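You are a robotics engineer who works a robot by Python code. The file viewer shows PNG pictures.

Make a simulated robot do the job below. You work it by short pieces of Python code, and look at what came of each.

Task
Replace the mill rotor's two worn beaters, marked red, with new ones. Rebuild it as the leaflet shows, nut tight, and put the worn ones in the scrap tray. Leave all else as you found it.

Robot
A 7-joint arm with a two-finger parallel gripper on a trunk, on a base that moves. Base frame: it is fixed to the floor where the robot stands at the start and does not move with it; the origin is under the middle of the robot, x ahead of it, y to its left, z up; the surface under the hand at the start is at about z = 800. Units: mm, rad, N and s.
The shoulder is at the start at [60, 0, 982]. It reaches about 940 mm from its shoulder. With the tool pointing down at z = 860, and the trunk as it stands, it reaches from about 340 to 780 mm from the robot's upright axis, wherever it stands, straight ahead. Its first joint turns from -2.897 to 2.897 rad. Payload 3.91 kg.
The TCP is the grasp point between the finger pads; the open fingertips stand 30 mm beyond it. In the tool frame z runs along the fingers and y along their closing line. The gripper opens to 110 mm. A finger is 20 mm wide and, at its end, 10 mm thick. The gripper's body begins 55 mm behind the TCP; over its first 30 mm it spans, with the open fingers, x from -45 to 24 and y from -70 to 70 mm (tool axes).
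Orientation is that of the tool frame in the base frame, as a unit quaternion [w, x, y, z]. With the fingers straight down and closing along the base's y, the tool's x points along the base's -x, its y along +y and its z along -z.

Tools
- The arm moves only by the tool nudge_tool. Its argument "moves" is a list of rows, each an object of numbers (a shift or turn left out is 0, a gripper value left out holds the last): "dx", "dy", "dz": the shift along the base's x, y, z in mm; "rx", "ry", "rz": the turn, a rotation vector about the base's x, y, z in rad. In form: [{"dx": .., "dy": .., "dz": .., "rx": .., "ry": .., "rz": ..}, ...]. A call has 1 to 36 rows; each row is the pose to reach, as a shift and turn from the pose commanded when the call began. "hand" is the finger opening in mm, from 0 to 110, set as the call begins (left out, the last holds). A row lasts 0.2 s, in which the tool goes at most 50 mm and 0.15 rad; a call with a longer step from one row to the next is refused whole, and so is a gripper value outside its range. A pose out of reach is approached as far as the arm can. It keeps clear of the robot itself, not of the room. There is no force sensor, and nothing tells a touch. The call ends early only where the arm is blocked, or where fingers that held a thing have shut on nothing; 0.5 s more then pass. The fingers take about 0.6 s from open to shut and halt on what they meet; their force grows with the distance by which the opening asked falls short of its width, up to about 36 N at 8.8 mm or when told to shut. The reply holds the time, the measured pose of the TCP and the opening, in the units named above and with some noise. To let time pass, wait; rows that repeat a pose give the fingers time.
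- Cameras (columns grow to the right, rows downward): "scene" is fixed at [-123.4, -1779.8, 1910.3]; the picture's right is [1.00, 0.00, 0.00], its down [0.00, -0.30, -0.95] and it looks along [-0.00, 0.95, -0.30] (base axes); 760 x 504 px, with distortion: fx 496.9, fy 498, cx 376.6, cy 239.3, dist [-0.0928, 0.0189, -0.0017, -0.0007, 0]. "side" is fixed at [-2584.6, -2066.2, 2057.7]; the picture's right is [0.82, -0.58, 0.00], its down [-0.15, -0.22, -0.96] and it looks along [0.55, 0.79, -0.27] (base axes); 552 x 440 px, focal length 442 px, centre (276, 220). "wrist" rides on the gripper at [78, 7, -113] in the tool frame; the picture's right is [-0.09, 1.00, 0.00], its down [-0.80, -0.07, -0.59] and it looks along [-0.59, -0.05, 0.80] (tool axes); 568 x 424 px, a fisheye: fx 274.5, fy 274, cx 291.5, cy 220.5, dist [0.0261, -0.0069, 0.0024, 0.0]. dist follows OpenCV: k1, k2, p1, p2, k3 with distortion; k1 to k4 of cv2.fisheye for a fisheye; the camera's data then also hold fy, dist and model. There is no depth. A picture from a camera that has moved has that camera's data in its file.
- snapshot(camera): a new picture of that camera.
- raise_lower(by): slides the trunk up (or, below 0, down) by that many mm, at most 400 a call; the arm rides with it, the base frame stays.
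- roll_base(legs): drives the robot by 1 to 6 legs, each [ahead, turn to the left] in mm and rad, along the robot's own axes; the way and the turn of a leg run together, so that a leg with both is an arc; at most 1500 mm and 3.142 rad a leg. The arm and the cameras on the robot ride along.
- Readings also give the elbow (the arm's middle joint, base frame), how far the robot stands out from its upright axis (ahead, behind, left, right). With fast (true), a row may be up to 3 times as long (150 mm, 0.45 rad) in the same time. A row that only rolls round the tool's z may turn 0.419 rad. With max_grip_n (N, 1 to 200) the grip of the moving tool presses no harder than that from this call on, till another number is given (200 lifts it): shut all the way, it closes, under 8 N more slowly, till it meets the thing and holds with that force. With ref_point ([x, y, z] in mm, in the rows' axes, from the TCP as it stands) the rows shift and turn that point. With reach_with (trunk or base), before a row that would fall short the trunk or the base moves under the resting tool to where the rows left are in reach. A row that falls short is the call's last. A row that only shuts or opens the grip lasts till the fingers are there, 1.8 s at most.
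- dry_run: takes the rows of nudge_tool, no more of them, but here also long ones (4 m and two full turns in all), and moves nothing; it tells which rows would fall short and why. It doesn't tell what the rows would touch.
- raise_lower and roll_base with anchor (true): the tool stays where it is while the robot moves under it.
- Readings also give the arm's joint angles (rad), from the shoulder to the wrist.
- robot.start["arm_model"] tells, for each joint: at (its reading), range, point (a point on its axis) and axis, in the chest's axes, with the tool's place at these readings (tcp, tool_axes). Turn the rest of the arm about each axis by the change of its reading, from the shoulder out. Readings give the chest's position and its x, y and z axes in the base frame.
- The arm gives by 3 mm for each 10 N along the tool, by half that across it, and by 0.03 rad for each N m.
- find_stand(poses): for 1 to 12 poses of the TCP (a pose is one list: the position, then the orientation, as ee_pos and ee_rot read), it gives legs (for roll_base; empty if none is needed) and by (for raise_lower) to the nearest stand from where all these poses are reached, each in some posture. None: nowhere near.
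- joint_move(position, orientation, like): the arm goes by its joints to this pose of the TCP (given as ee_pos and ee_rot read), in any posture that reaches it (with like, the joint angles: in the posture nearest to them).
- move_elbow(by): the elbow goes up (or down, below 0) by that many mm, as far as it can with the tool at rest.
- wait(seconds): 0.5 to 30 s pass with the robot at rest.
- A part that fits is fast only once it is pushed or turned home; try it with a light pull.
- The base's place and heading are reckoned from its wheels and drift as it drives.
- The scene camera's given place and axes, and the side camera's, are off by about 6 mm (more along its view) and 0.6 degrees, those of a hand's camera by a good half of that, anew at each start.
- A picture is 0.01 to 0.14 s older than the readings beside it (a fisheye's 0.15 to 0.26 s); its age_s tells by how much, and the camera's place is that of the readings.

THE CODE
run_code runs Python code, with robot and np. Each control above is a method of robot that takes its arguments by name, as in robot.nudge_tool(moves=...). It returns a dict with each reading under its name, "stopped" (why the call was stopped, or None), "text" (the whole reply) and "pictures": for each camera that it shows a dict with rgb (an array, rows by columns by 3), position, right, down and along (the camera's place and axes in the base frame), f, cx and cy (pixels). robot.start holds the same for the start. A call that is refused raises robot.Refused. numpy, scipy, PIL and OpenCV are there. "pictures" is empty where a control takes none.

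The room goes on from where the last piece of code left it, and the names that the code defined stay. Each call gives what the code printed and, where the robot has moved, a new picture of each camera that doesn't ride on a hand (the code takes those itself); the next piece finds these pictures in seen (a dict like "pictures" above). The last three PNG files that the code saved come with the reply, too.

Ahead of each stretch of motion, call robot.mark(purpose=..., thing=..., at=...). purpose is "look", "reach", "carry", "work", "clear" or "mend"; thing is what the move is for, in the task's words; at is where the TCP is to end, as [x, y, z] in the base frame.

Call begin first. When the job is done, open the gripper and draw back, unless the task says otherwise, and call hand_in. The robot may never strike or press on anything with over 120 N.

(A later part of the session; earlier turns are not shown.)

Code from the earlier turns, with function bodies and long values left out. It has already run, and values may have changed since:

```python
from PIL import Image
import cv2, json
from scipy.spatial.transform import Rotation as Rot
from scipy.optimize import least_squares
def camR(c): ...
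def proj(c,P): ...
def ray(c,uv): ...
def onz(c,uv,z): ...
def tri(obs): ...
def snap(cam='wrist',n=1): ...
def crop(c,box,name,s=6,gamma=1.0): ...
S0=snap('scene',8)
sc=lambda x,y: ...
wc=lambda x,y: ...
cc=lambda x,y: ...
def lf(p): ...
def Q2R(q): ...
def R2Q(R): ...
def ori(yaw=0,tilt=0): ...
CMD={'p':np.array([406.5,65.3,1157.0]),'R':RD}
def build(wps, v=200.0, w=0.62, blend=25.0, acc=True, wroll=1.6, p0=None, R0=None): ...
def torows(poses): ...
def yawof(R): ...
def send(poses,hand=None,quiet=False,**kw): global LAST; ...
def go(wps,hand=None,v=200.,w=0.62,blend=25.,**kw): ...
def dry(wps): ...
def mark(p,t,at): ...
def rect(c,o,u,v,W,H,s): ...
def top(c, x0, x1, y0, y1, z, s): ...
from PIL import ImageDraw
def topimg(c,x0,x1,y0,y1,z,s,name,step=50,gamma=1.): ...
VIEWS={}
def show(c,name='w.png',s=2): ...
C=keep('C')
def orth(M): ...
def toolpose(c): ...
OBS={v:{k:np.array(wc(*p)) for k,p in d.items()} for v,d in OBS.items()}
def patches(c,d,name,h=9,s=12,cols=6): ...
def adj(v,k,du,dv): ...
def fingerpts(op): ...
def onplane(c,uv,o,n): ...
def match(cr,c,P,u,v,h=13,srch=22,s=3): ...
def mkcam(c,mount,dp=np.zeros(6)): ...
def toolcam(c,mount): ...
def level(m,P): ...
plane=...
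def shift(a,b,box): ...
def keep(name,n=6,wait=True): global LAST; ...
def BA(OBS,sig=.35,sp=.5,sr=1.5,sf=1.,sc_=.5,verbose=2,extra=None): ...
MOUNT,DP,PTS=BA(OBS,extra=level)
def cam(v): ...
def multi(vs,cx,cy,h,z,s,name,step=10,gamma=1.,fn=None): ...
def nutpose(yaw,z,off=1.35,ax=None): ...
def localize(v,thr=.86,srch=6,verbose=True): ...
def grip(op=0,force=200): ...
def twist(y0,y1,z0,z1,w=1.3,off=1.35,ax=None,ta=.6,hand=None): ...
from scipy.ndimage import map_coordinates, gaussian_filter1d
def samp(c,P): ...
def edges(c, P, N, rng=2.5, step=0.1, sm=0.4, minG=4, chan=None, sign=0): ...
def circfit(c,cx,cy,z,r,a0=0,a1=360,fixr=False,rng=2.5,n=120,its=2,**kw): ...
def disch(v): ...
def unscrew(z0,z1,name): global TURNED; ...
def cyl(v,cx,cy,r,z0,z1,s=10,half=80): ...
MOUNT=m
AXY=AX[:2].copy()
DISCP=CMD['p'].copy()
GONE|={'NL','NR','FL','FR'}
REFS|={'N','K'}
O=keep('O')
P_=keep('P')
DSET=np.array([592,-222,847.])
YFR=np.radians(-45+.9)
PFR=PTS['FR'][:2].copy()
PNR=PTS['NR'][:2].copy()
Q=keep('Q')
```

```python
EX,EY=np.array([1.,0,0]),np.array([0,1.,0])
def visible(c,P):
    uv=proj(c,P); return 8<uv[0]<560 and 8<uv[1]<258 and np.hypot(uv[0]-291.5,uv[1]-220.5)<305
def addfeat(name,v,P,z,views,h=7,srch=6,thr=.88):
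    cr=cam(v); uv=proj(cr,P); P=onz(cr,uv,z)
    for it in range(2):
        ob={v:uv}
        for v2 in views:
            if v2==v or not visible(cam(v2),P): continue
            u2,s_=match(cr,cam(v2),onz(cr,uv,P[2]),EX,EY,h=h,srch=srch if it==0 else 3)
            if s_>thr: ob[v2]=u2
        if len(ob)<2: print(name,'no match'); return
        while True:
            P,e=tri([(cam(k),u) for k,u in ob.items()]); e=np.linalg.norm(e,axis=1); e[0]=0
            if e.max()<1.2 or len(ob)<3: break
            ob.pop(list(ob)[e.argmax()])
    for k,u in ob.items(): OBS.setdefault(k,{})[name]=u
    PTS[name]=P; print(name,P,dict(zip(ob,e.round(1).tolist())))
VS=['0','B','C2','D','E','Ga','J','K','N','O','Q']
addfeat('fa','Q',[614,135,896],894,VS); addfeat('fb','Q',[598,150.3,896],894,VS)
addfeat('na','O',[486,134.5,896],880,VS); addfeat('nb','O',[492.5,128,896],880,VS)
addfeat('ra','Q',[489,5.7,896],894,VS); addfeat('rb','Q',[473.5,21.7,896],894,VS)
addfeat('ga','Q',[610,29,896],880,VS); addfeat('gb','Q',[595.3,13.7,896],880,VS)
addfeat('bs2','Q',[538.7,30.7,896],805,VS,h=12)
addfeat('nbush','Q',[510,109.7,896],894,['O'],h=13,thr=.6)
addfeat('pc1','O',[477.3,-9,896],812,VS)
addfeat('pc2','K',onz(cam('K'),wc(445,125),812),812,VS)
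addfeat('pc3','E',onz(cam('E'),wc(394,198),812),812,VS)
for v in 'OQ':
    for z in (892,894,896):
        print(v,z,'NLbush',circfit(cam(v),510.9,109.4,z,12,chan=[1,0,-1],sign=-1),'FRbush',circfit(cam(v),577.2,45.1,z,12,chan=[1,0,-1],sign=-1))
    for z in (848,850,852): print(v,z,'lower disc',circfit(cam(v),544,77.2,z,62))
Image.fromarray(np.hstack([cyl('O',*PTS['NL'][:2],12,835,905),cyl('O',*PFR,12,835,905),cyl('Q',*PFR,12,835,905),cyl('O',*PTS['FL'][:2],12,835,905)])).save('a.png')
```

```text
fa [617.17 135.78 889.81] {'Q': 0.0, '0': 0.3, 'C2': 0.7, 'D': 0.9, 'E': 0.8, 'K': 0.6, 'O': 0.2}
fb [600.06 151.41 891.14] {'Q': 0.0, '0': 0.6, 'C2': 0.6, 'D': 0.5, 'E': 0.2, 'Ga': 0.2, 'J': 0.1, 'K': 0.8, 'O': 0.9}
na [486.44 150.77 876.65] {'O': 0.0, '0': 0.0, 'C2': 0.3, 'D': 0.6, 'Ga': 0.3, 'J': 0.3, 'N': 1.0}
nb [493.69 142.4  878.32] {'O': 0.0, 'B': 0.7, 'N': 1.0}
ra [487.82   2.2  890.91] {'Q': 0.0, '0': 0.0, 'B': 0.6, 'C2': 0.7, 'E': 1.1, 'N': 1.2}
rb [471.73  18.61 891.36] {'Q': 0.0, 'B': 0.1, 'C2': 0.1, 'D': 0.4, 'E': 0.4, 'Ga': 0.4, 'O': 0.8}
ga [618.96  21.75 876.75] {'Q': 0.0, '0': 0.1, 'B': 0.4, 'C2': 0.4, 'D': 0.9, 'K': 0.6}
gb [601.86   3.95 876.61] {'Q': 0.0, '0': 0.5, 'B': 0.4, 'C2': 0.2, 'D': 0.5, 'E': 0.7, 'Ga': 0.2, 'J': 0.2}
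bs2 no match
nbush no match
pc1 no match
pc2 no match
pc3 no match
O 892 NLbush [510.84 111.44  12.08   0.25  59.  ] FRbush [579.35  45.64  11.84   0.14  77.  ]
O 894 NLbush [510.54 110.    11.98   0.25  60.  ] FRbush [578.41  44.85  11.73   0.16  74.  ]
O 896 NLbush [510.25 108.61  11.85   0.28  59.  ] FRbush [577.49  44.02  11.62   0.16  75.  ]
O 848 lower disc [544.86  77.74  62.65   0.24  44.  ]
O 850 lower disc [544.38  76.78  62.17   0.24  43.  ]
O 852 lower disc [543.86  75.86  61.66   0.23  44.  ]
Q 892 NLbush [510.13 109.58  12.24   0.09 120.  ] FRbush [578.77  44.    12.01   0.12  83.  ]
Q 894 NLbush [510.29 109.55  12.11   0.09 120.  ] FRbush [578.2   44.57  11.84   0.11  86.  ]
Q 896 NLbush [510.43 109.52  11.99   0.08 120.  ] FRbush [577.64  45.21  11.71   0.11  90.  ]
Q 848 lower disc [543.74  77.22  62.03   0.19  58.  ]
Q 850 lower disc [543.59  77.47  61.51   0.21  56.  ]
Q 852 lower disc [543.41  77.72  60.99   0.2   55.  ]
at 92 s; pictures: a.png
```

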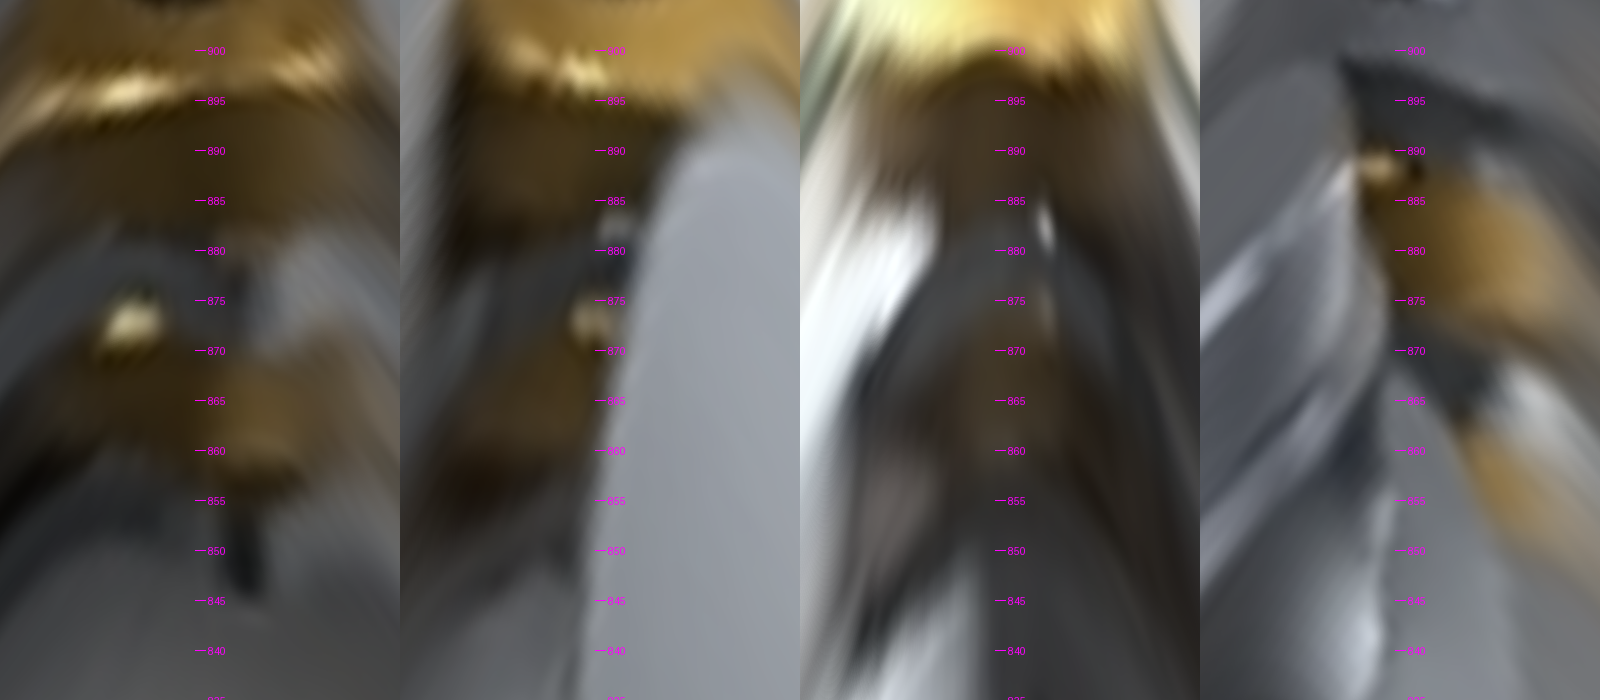

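```python
def multi2(vs,cx,cy,h,z,s,name,cols=4,step=10,gamma=1.,fn=None):
    ims=[]
    for i,v in enumerate(vs):
        zz=z[i] if np.ndim(z) else z
        im=topimg(cam(v),cx-h,cx+h,cy-h,cy+h,zz,s,None,step,gamma); d=ImageDraw.Draw(im); d.text((30,20),'%s z=%g'%(v,zz),fill=(255,255,0))
        if fn: fn(d,lambda x,y:((cy+h-y)*s,(cx+h-x)*s))
        ims.append(np.array(im))
    while len(ims)%cols: ims.append(ims[0]*0)
    Image.fromarray(np.vstack([np.hstack(ims[i:i+cols]) for i in range(0,len(ims),cols)])).save(name)
multi2(['B','C2','D','E','Ga','K','O','Q'],602,136,20,891,10,'a.png',gamma=.7)
multi2(['B','C2','E','N','N2','O','Q','0'],486,17,20,891,10,'b.png',gamma=.7)
multi2(['A','L','M','O','P','N'],568,-350,40,812,6,'c.png',cols=3,gamma=.8)
```

```text
at 92 s; pictures: a.png, b.png, c.png
```

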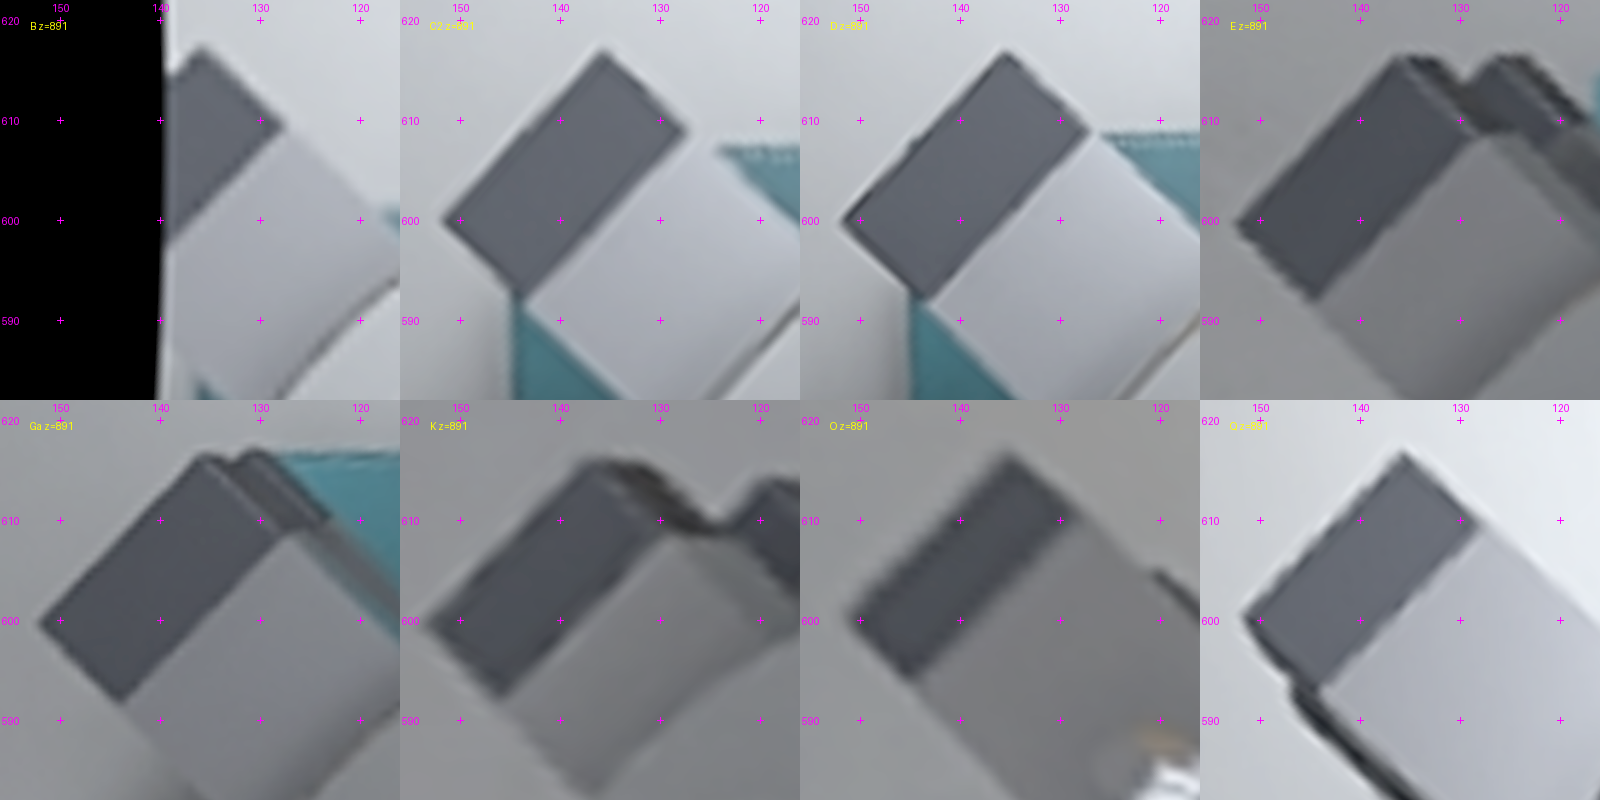

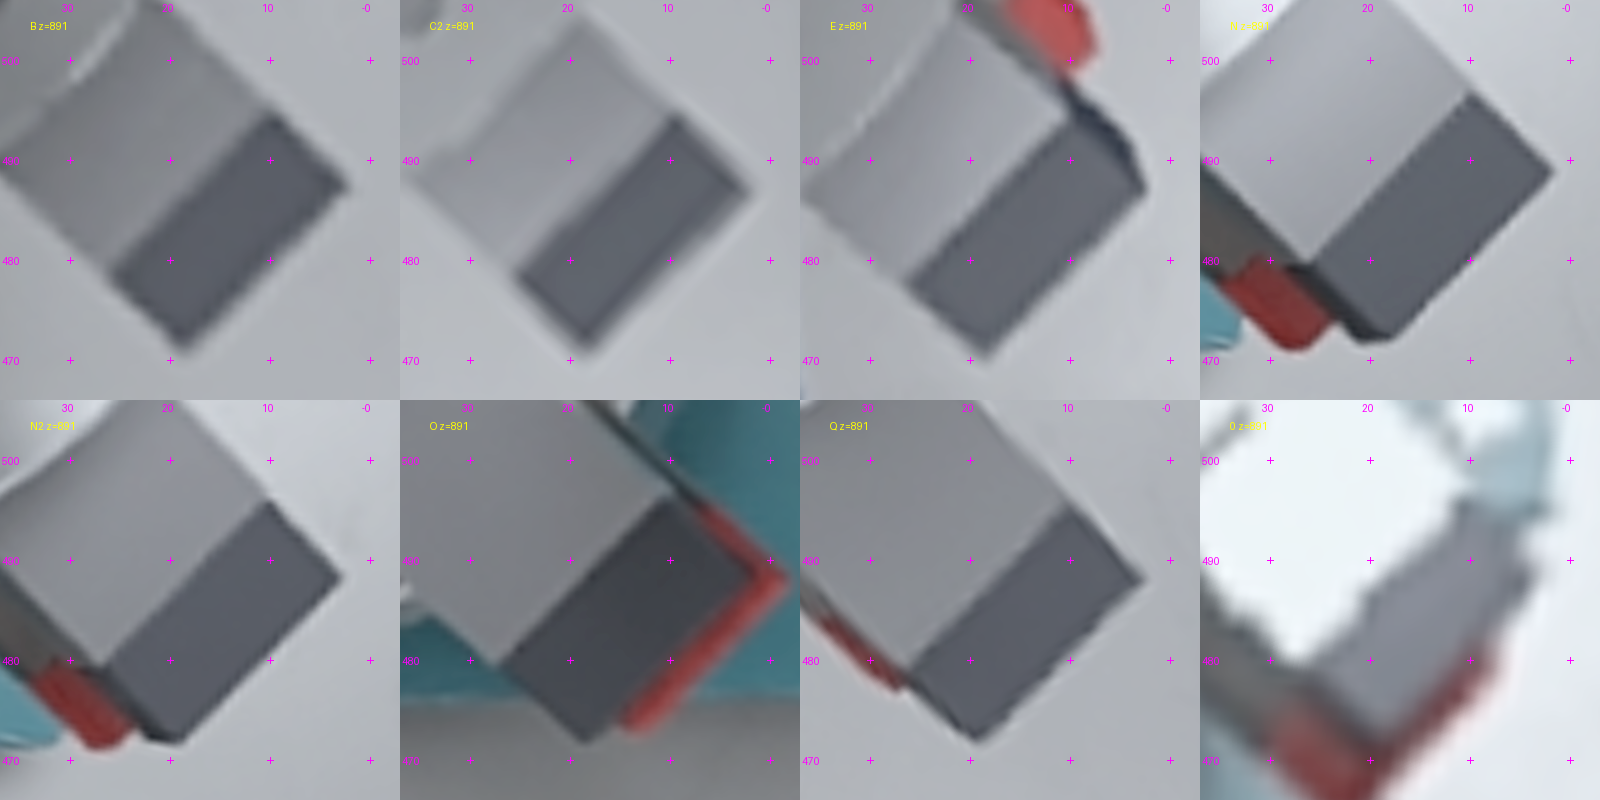

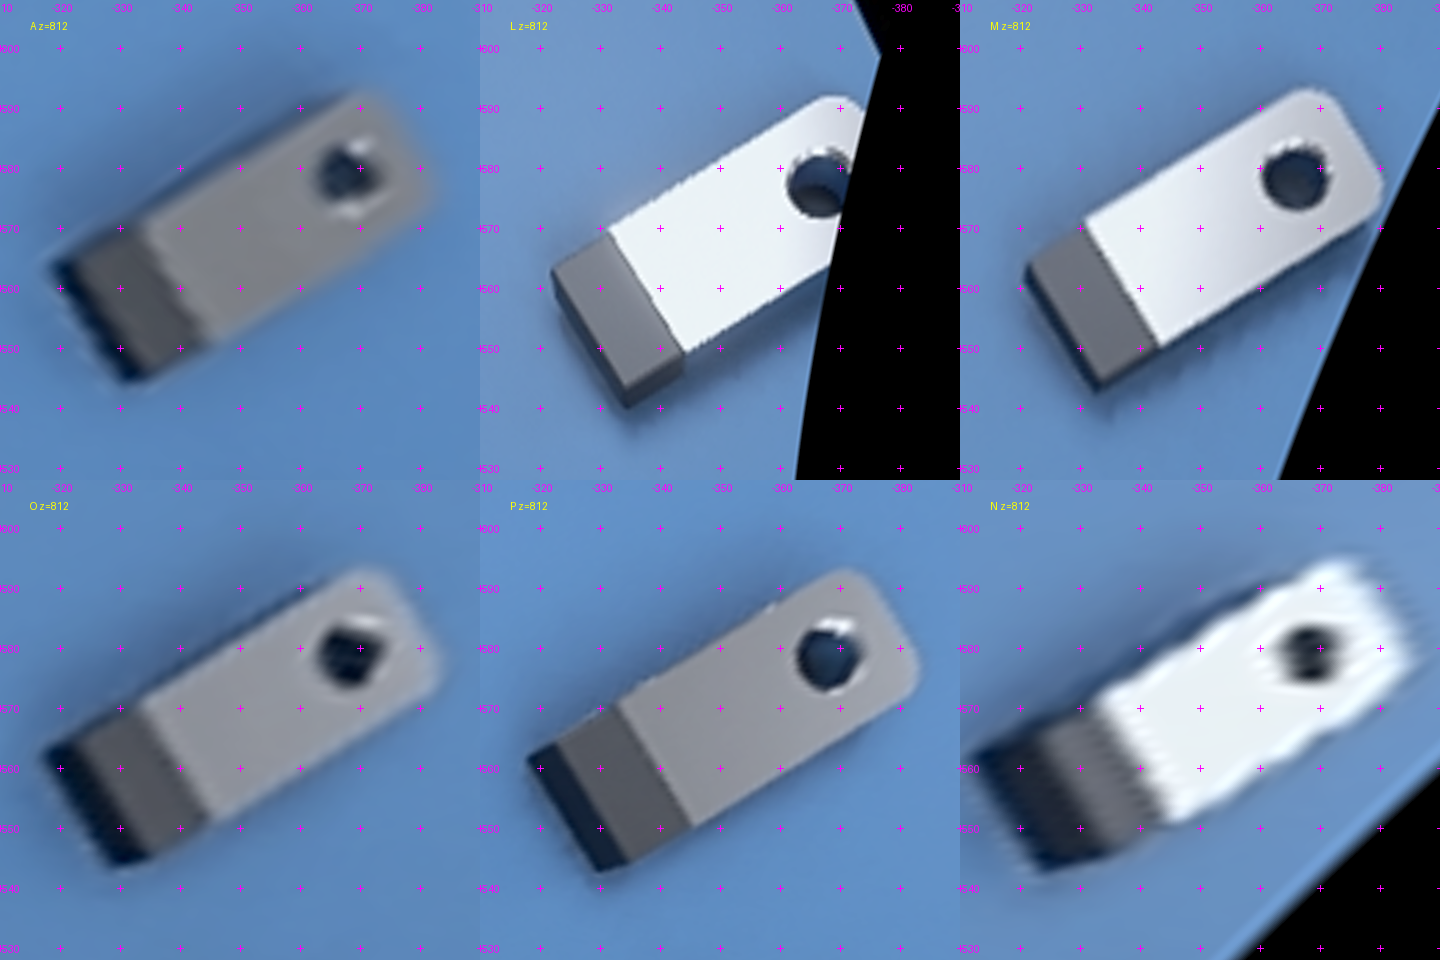

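```python
def seg(a,b,d=1.5):
    a=np.array(a,float); b=np.array(b,float); n=max(2,int(np.linalg.norm(b-a)/d)); t=(np.arange(n)+.5)/n
    return a+t[:,None]*(b-a),np.tile((b-a)/np.linalg.norm(b-a),(n,1))
def arc(c,r,a0=0,a1=360,d=1.5):
    n=max(3,int(np.radians(a1-a0)*r/d)); a=np.radians(a0+(np.arange(n)+.5)/n*(a1-a0))
    return np.array(c,float)+r*np.c_[np.cos(a),np.sin(a),0*a],np.c_[-np.sin(a),np.cos(a),0*a]
def cat(*L): return np.vstack([l[0] for l in L]),np.vstack([l[1] for l in L])
def beater_model(hole=True,L=40.,w=12.,e=12.,rc=6.,rh=5.9):
    parts=[seg([-e+rc,-w,0],[L-1,-w,0],(L-1+e-rc)/30.01),seg([L,-w+1,0],[L,w-1,0],(2*w-2)/16.01),seg([L-1,w,0],[-e+rc,w,0],(L-1+e-rc)/30.01),arc([-e+rc,w-rc,0],rc,90,180,rc*.26),seg([-e,w-rc,0],[-e,-w+rc,0],(2*w-2*rc)/9.01),arc([-e+rc,-w+rc,0],rc,180,270,rc*.26)]
    if hole: parts.append(arc([0,0,0],rh,d=rh*.2))
    return cat(*parts)
def place(model,x):
    R=Rot.from_euler('ZYX',[x[3],x[4] if len(x)>4 else 0,x[5] if len(x)>5 else 0],degrees=True)
    return R.apply(model[0])+x[:3],R.apply(model[1])
def imedges(c,P,T,rng=3.,minG=3.,mask=True):
    uv=proj(c,P); t=proj(c,P+T*.1)-uv; t/=np.linalg.norm(t,axis=1)[:,None]; n=np.c_[t[:,1],-t[:,0]]
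    s=np.arange(-rng-2,rng+2.001,.1); S=0
    for o_ in (-1,0,1):
        U=uv[:,None,:]+s[None,:,None]*n[:,None,:]+o_*t[:,None,:]
        S=S+np.stack([map_coordinates(c['rgb'][...,k].astype(float),[U[...,1],U[...,0]],order=1,mode='nearest') for k in range(3)],-1)/3
    G=np.linalg.norm(gaussian_filter1d(S,6,axis=1,order=1)*10,axis=2)/1.73; m=np.abs(s)<=rng; G=G[:,m]; s=s[m]
    pk=np.zeros_like(G); pk[:,1:-1]=G[:,1:-1]*((G[:,1:-1]>=G[:,2:])&(G[:,1:-1]>G[:,:-2]))
    j=(pk*np.exp(-.5*(s/rng)**2)).argmax(1); g=pk[np.arange(len(j)),j]
    ok=(g>minG)&(uv[:,1]>3)&(uv[:,1]<267-(uv[:,0]-130)*.068)&(uv[:,0]>3)&(uv[:,0]<564)&(np.hypot(uv[:,0]-291.5,uv[:,1]-220.5)<308)
    if mask and 'open' in c: ok&=~fingermask(c['open'])[np.clip(uv[:,1].round().astype(int),0,423),np.clip(uv[:,0].round().astype(int),0,567)]
    return uv+s[j][:,None]*n,n,ok
_FM={}
def fingermask(op):
    k=round(op)
    if k not in _FM:
        m=np.zeros((424,568),np.uint8); t=toolcam(C,MOUNT)
        for sy in (-1,1):
            P=np.array([[sx*10,sy*(op/2+y),z] for sx in (-1,1) for y,z in ((0,30),(10,30),(19,0),(19,-55),(0,-55),(0,0))])
            cv2.fillConvexPoly(m,cv2.convexHull(proj(t,P).round().astype(np.int32)),1)
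        _FM[k]=cv2.dilate(m,np.ones((5,5),np.uint8))>0
    return _FM[k]
def fitmodel(cams,fn,x0,sd,rngs=(4,2.5,1.5),ret=False):
    x0=np.array(x0,float); x=x0.copy(); sd=np.array(sd,float)
    for rng in rngs:
        P,T=fn(x); ms=[imedges(c,P,T,rng) for c in cams]
        def f(x):
            P,_=fn(x); return np.concatenate([(((proj(c,P)-u)*n).sum(1))[ok]/.5 for c,(u,n,ok) in zip(cams,ms)])
        for it in range(4):
            e=f(x); wgt=1/np.sqrt(1+(e/(rng*.8 if it<2 else 1.))**2)
            res=least_squares(lambda x:np.r_[f(x)*wgt,(x-x0)/sd],x,x_scale=sd); x=res.x
    e=f(x); s=np.sqrt(np.diag(np.linalg.inv(res.jac.T@res.jac)))
    return x,s,(int((np.abs(e)<1.2).sum()),len(e))
def overlay(cs,Ps,name,s=8,pad=14,gamma=.8):
    ims=[]
    for i,c in enumerate(cs):
        uv=proj(c,Ps[i] if isinstance(Ps,list) else Ps); c0=(uv.min(0)+uv.max(0))/2; h=max(uv.max(0)-uv.min(0))/2+pad; N_=int(1560/max(len(cs),2)); k=N_/(2*h)
        g=(np.arange(N_)+.5)/k-h; X,Y=np.meshgrid(g+c0[0],g+c0[1])
        a=cv2.remap(c['rgb'],X.astype(np.float32),Y.astype(np.float32),cv2.INTER_CUBIC); a=(255*(a/255.)**gamma).astype(np.uint8)
        for u in (uv-c0+h)*k: cv2.circle(a,(int(u[0]),int(u[1])),1,(255,0,255),-1)
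        ims.append(a)
    Image.fromarray(np.hstack(ims)).save(name)
# shape from the new beater
fn=lambda x:place(beater_model(True,*x[4:]),x[:4])
x,s,n=fitmodel([cam('M')],fn,[578.5,-366,812,121,40,12,12,6,5.9],[3,3,.01,3,1,1,1,1,1]); print(x,s,n)
x2,s,n=fitmodel([cam('L')],fn,[577.5,-367,812,121,40,12,12,6,5.9],[3,3,.01,3,1,1,1,1,1]); print(x2,s,n)
overlay([cam('M'),cam('L')],[fn(x)[0],fn(x2)[0]],'a.png')
BM=beater_model(False); BMH=beater_model(True)
for nm,x0,vs,f_ in (('NR',[*PNR,894,225.9,0],['O','Q'],'b.png'),('FL',[*PTS['FL'][:2],894,45.9,0],['O','Q'],'c.png')):
    x,s,n=fitmodel([cam(v) for v in vs],lambda x:place(BM,x),x0,[2,2,3,3,3]); print(nm,x,s,n); overlay([cam(v) for v in vs],place(BMH,x)[0],f_)
```

```text
[ 578.42 -365.87  812.    121.37   40.     12.18   12.36    6.24    5.51] [0.1  0.12 0.01 0.23 1.   0.06 0.2  0.62 0.1 ] (101, 107)
[ 576.98 -366.28  812.    121.41   40.     12.23   12.69    5.64    5.14] [0.09 0.14 0.01 0.21 1.   0.05 0.47 0.81 0.11] (68, 75)
NR [511.31  43.28 895.97 226.16   6.98] [0.07 0.07 0.15 0.17 0.51] (139, 156)
FL [577.73 111.39 893.44  47.29  -2.46] [0.1  0.08 0.27 0.22 0.43] (118, 158)
at 92 s; pictures: a.png, b.png, c.png
```

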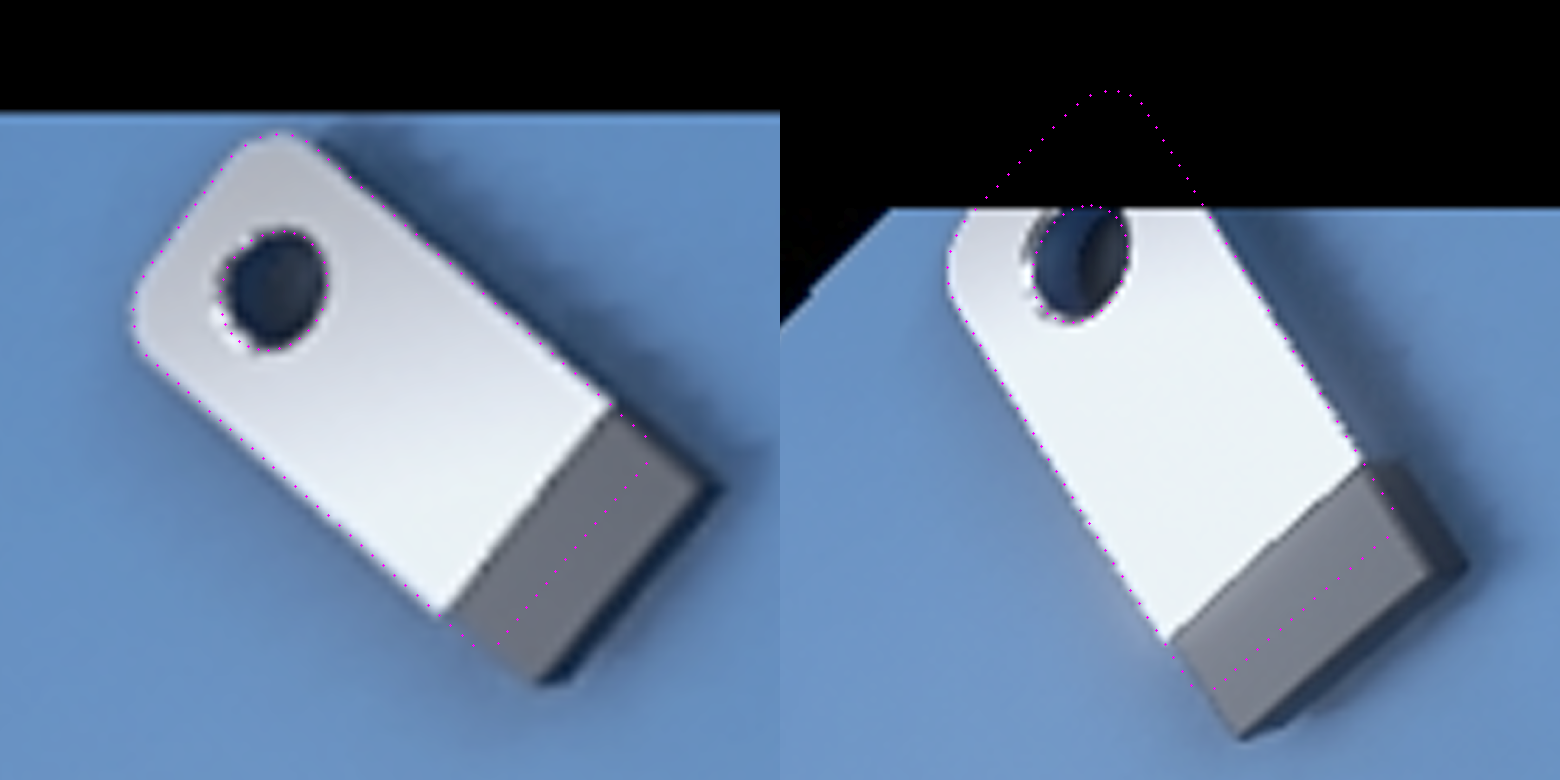

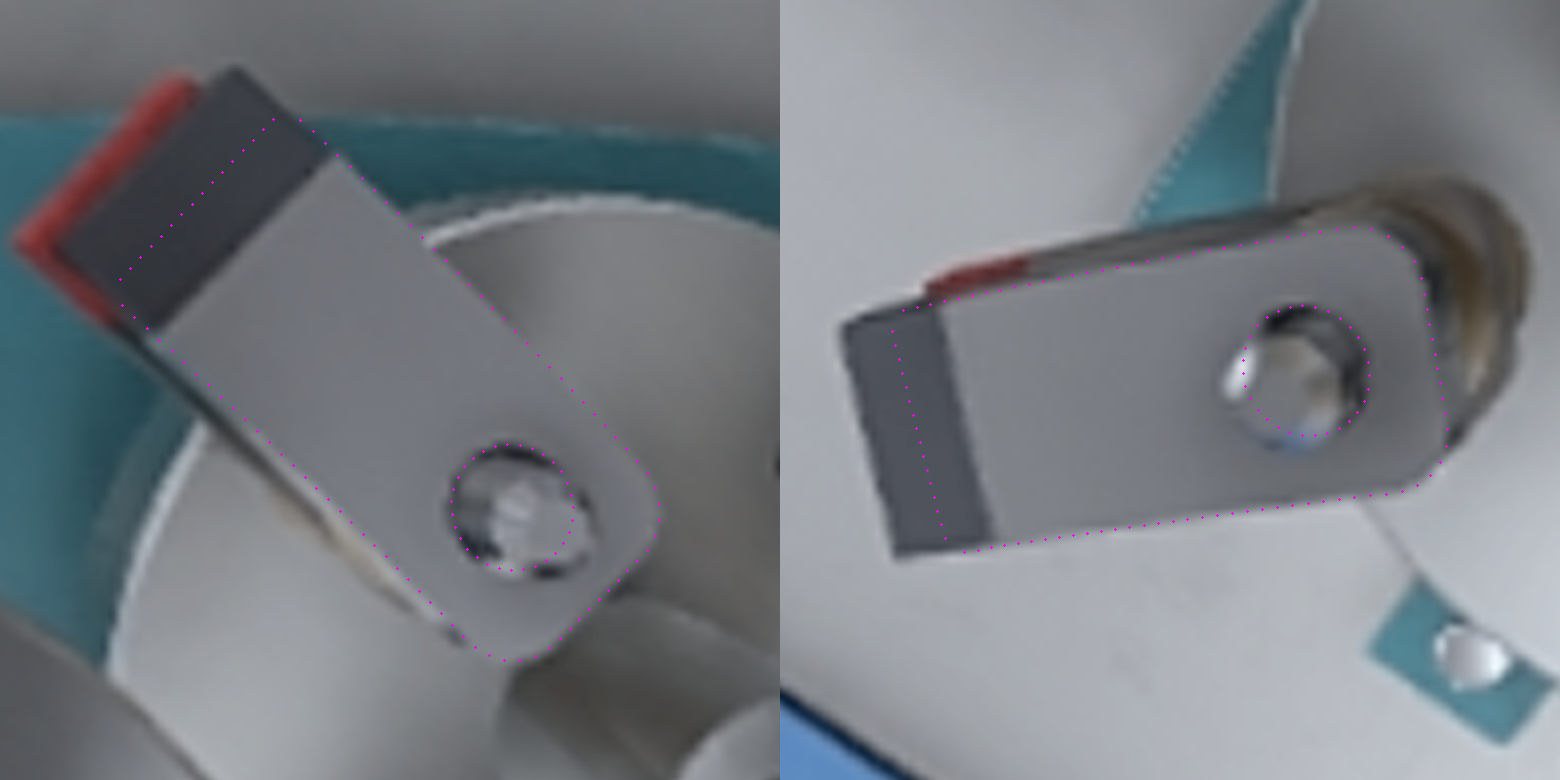

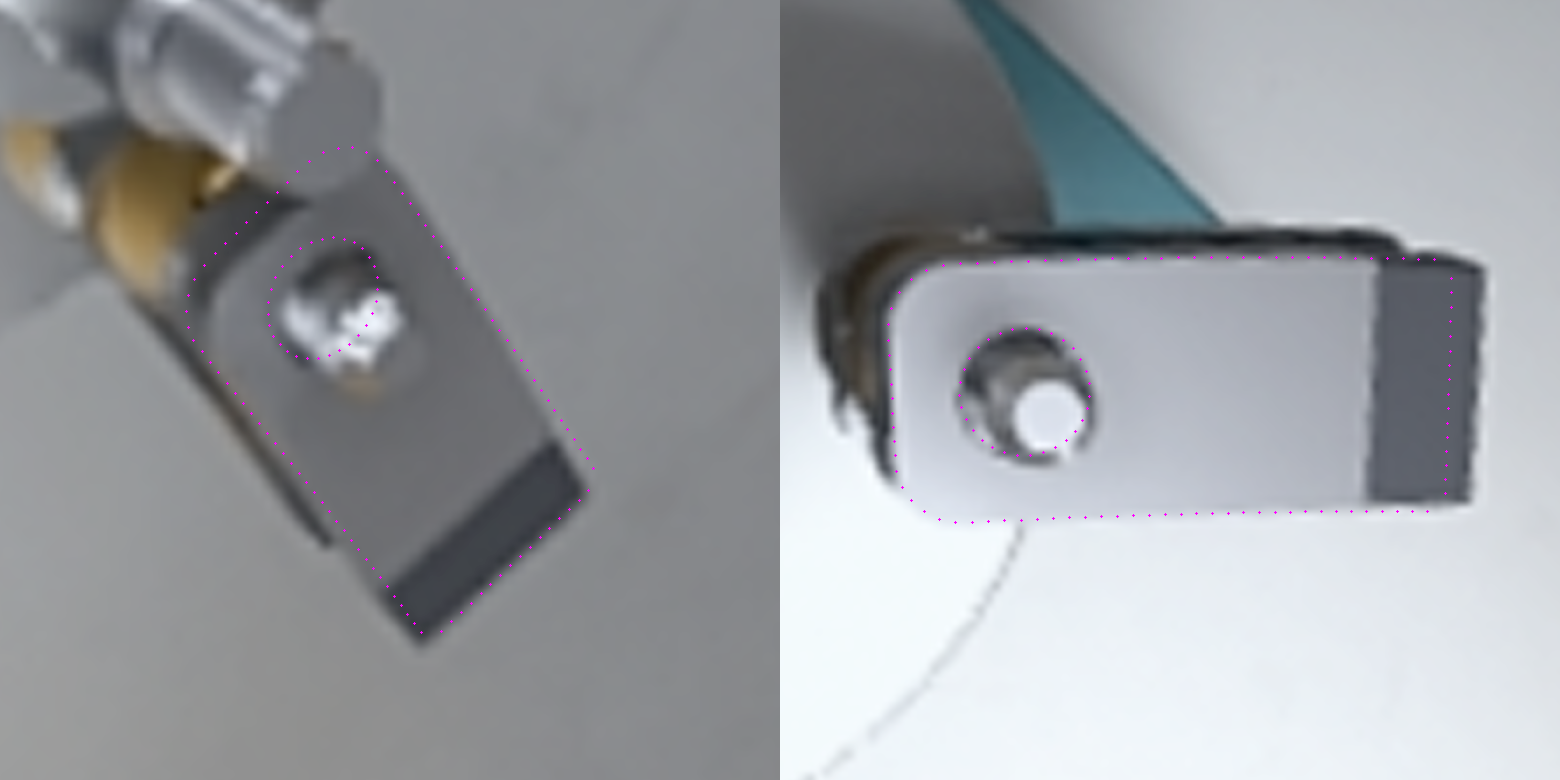

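```python
fn=lambda x:place(beater_model(False,*x[4:]),x[:4])
for v,x0 in (('M',[578.5,-366.2]),('L',[577.2,-366.8]),('P',[578.5,-368])):
    x,s,n=fitmodel([cam(v)],fn,[*x0,812,121,34,12,12,6,5.9],[3,3,.01,3,1,1,.01,1,1]); print(v,x,s,n)
BM=beater_model(False,34); BMH=beater_model(True,34)
for nm,x0,vs,f_ in (('NR',[*PNR,896,225.9,5],['O','Q'],'b.png'),('FL',[*PTS['FL'][:2],896,45.9,5],['O','Q'],'c.png')):
    x,s,n=fitmodel([cam(v) for v in vs],lambda x:place(BM,x),x0,[2,2,3,3,3],rngs=(2.5,2,1.5)); print(nm,x,s,n); overlay([cam(v) for v in vs],place(BMH,x)[0],f_)
```

```text
M [ 578.71 -366.15  812.    121.63   34.12   12.2    12.      6.36    5.9 ] [0.11 0.14 0.01 0.27 0.19 0.06 0.01 0.61 1.  ] (93, 93)
L [ 577.46 -366.94  812.    121.62   34.19   12.23   12.      5.95    5.9 ] [0.25 0.39 0.01 0.24 0.46 0.05 0.01 0.81 1.  ] (70, 70)
P [ 578.63 -368.82  812.    121.48   34.61   12.27   12.      6.36    5.9 ] [0.11 0.16 0.01 0.24 0.21 0.05 0.01 0.53 1.  ] (95, 97)
NR [511.24  43.22 896.08 226.07   6.2 ] [0.05 0.05 0.15 0.18 0.34] (177, 187)
FL [577.11 111.2  895.64  45.89   5.55] [0.08 0.07 0.18 0.2  0.27] (152, 190)
at 92 s; pictures: b.png, c.png
```

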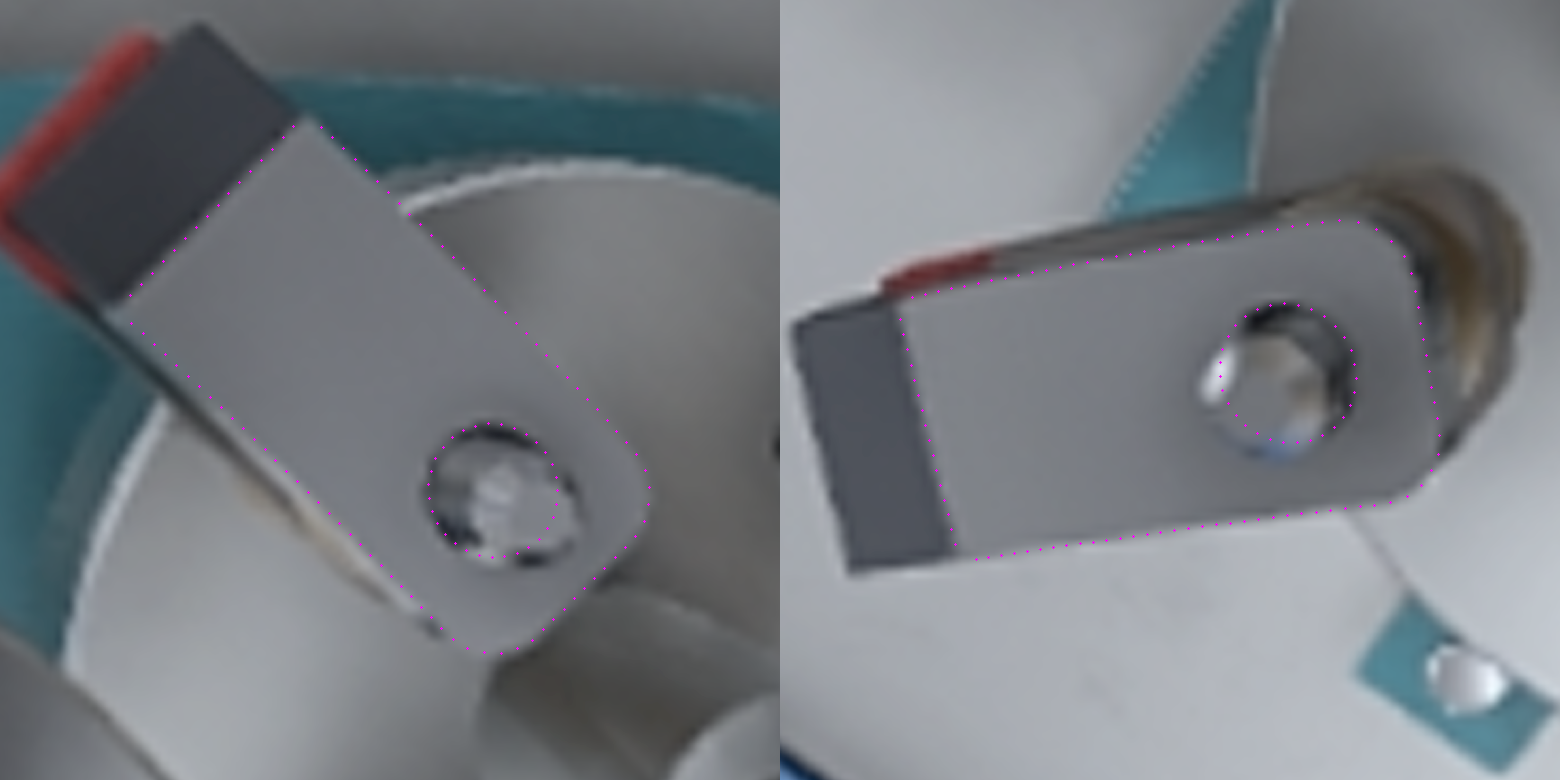

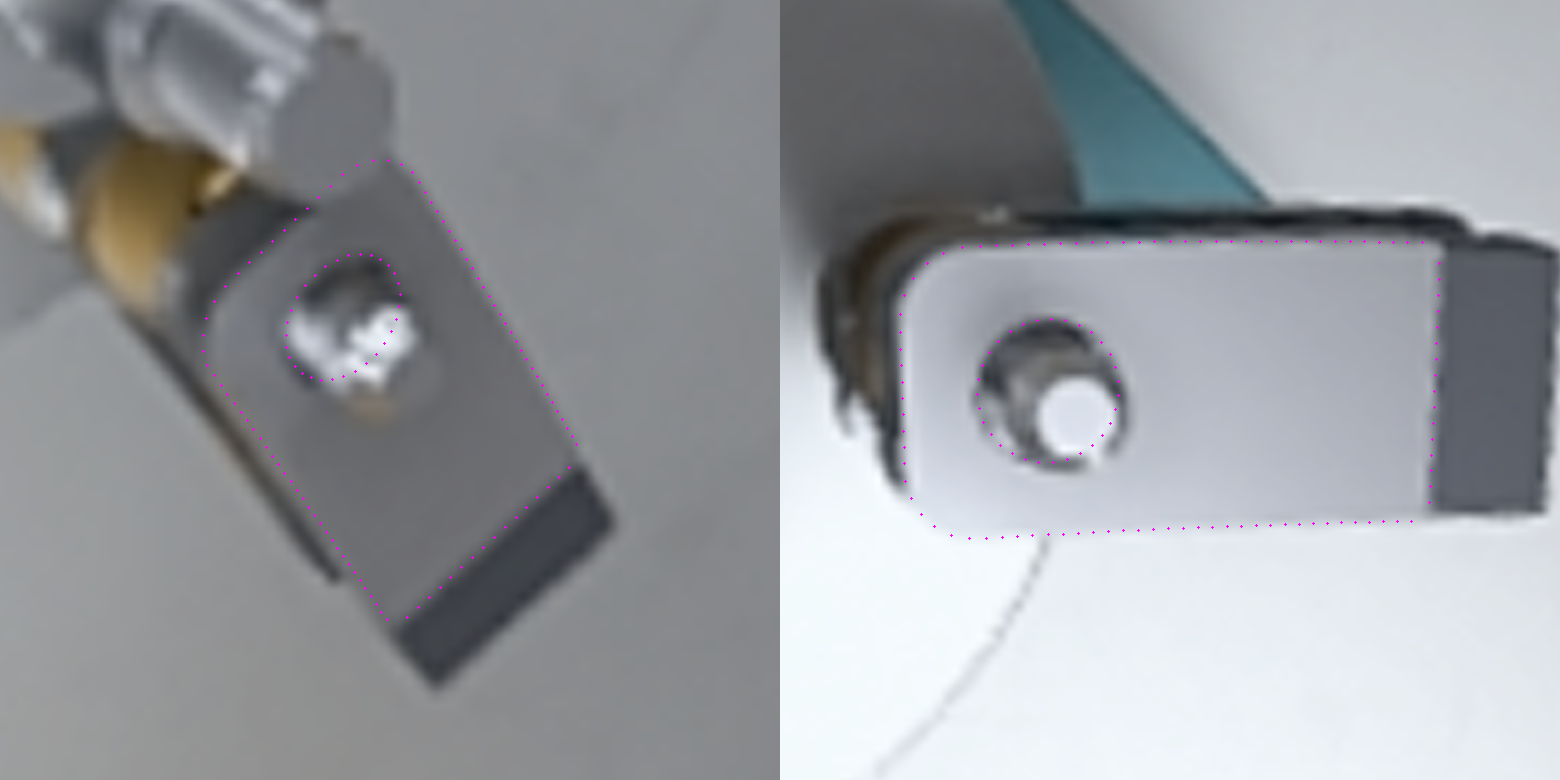

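```python
S1=snap('scene',8)
a=np.hstack([S0['rgb'][318:368,500:560],S1['rgb'][318:368,500:560]])
Image.fromarray(a).resize((1560,650),Image.BICUBIC).save('a.png')
multi2(['N','N1','N2','O'],486,17,20,891,10,'b.png',gamma=.7)
multi2(['N','N1','N2','O'],484,135,20,877,10,'c.png',gamma=.7)
```

```text
at 92 s; pictures: a.png, b.png, c.png
```

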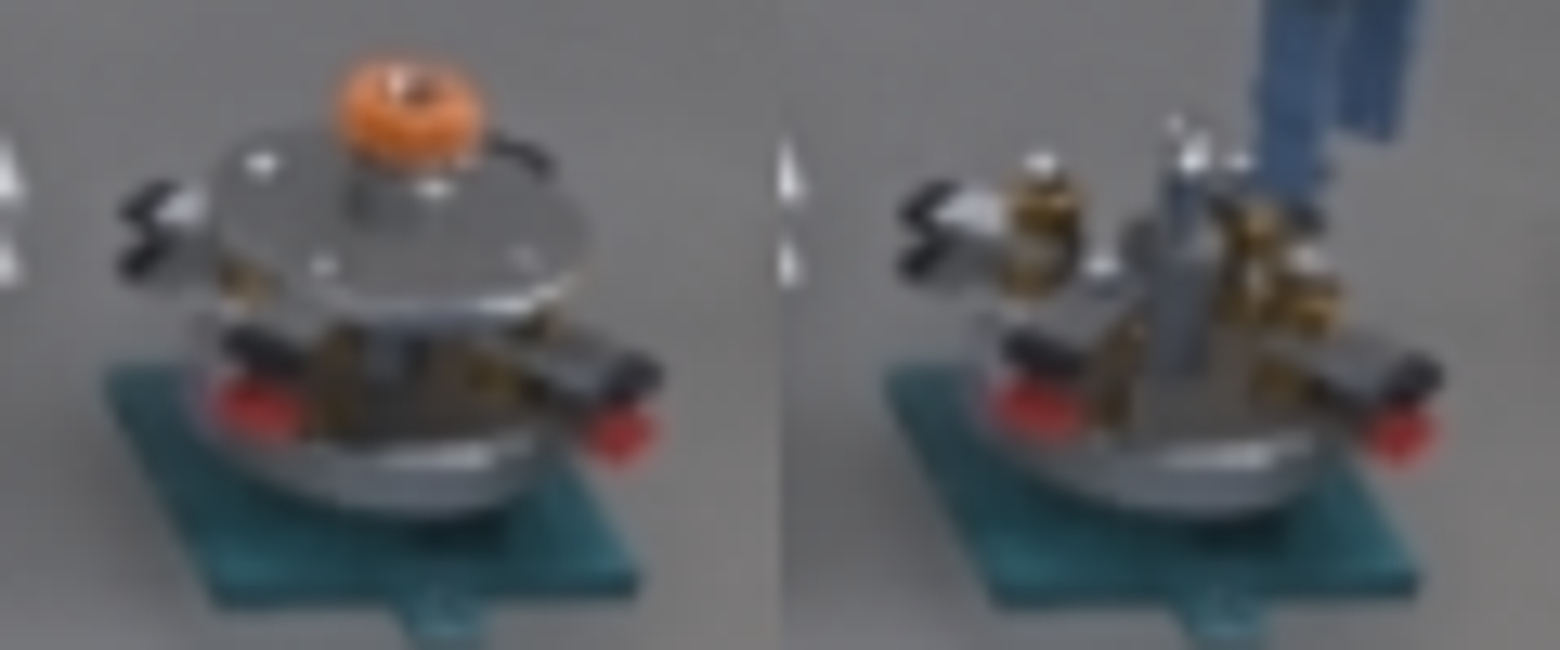

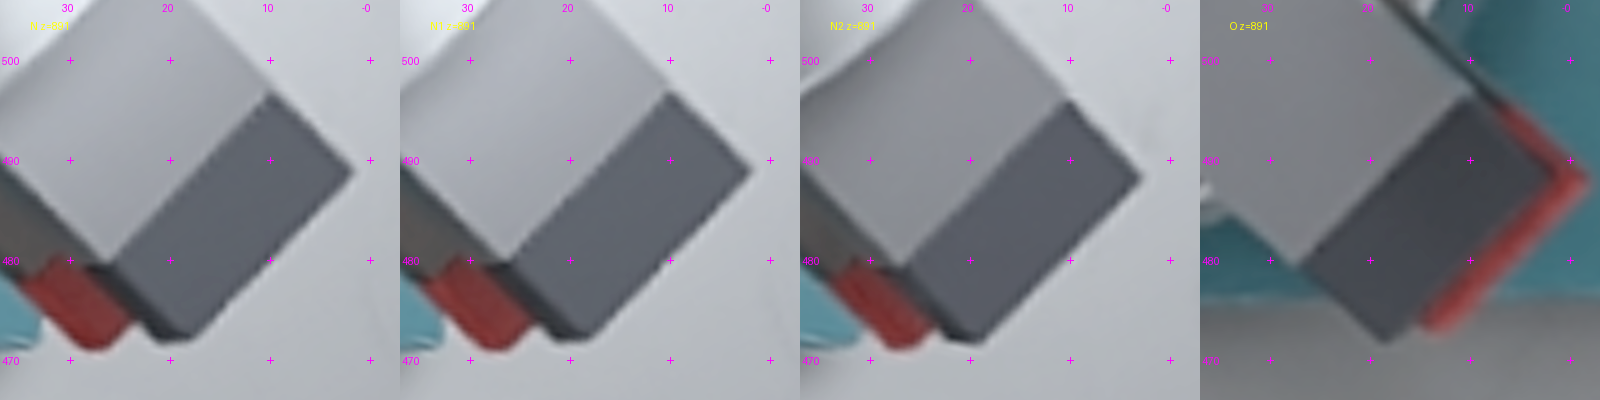

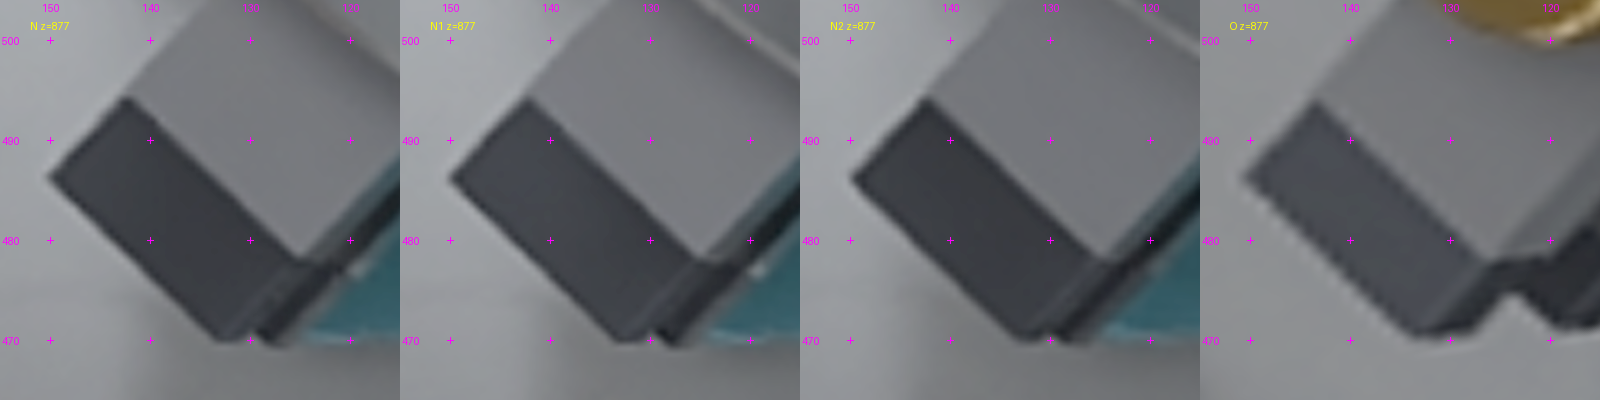

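```python
GONE|={'ra','rb','ga','gb'}
for v in OBS:
    for k in ('ra','rb','ga','gb'): OBS[v].pop(k,None)
    if v not in ('O','Q'):
        for k in ('fa','fb'): OBS[v].pop(k,None)
def setfeat(name,v,uv,z):
    OBS.setdefault(v,{})[name]=np.array(uv,float); PTS[name]=onz(cam(v),uv,z); print(name,PTS[name])
setfeat('bs2','Q',wc(472,283.5),805.4); setfeat('nbush','Q',wc(552,59),894.3); setfeat('flpin','Q',wc(711,191),902); setfeat('shaft','Q',wc(564,221),937)
setfeat('fa','Q',OBS['Q']['fa'],889.5); setfeat('fb','Q',OBS['Q']['fb'],889.5)
REFS|={'O','Q'}
HS={'nbush':15,'bs':12,'bs2':12}
def localize(v,thr=.86,srch=6,verbose=True):
    c=mkcam(VIEWS[v],MOUNT); ob={}
    for k,P in PTS.items():
        if k in GONE: continue
        if not visible(c,P): continue
        d=c['position']-P; dist=np.linalg.norm(d); cand=[]
        for v2 in OBS:
            if v2!=v and k in OBS[v2] and v2 in REFS:
                d2=VIEWS[v2]['position']-P; n2=np.linalg.norm(d2); cand.append((np.arccos(min(1,d@d2/dist/n2))+.5*abs(np.log(n2/dist)),v2))
        for _,v2 in sorted(cand)[:2]:
            cr=cam(v2); u_,v_=(plane[1],plane[2]) if k[0]=='L' else (EX,EY)
            P2=onplane(cr,OBS[v2][k],P,np.cross(u_,v_))
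            uv2,s_=match(cr,c,P2,u_,v_,h=13 if k[0]=='L' else HS.get(k,8),srch=srch)
            if s_>thr: ob[k]=uv2; break
    if len(ob)<2: print('few features',list(ob)); return
    ks=list(ob); P=np.array([PTS[k] for k in ks]); U=np.array([ob[k] for k in ks])
    f=lambda x:np.r_[x[:3]/.7,x[3:]/1.5,((proj(mkcam(VIEWS[v],MOUNT,x),P)-U)/.3).ravel()]
    x=least_squares(f,np.zeros(6),loss='soft_l1',f_scale=2.).x; x=least_squares(f,x,loss='cauchy',f_scale=2.).x
    e=np.linalg.norm(proj(mkcam(VIEWS[v],MOUNT,x),P)-U,axis=1)
    OBS[v]={k:ob[k] for k,e_ in zip(ks,e) if e_<1.5}; DP[v]=x; cv=cam(v)
    if verbose: print(' loc',v,'dp',x,'vis-cmd',cv['tp']-cv['cmd'][0],'rot',((cv['tR']*cv['cmd'][1].inv()).as_rotvec()*1000).round(1),{k:round(float(e_),1) for k,e_ in zip(ks,e)})
def look(name):
    keep(name); localize(name); return cam(name)
def intool(c,P): return c['tR'].inv().apply(np.asarray(P,float)-c['tp'])
BU=arc([0,0,0],11.8,d=1.)
def fitbush(c,x0,sz=.01,name=None,r=None):
    x,s,n=fitmodel([c],lambda x:arc(x[:3],x[3],d=x[3]*.08),[*x0,11.8],[2,2,sz,.3 if r is None else .001])
    if name: overlay([c],arc(x[:3],x[3],d=1.)[0],name,pad=30)
    print(' bush',x,n,'in tool',intool(c,x[:3])); return x
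go([([*PFR,935],None,110),([*PFR,912.5],None,60)],hand=40)
c=look('R1'); show(c,'a.png'); x=fitbush(c,[*PFR,894.3],name='b.png')
```

```text
bs2 [545.26  -5.7  805.4 ]
nbush [510.39 109.37 894.3 ]
flpin [577.43 111.25 902.  ]
shaft [543.8   77.63 937.  ]
fa [617.1  135.99 889.5 ]
fb [600.55 151.82 889.5 ]
t 93.8 pos [577.5, 46.1, 911.7] err [ 0.32  1.01 -0.8 ] rot err(mrad) [-2.  1.  3.] open 39.5 j7 0.908
R1 cmd [577.18  45.09 912.5 ] ee-cmd [ 0.42  1.01 -0.5 ] camtcp-cmd [ 1.26  0.29 -0.2 ] rot [-1.8 -1.7  2.7] open 39.5
 loc R1 dp [-0.55  0.4  -0.4  -0.51 -0.04  1.62] vis-cmd [ 0.23  1.04 -0.78] rot [-2.4 -0.5  4.3] {'m1': 0.2, 'fa': 0.1, 'fb': 0.0, 'flpin': 0.0}
 bush [578.11  44.33 894.3   11.83] (51, 73) in tool [-1.73 -0.8  17.42]
at 94 s; pictures: scene, side, a.png, b.png
```

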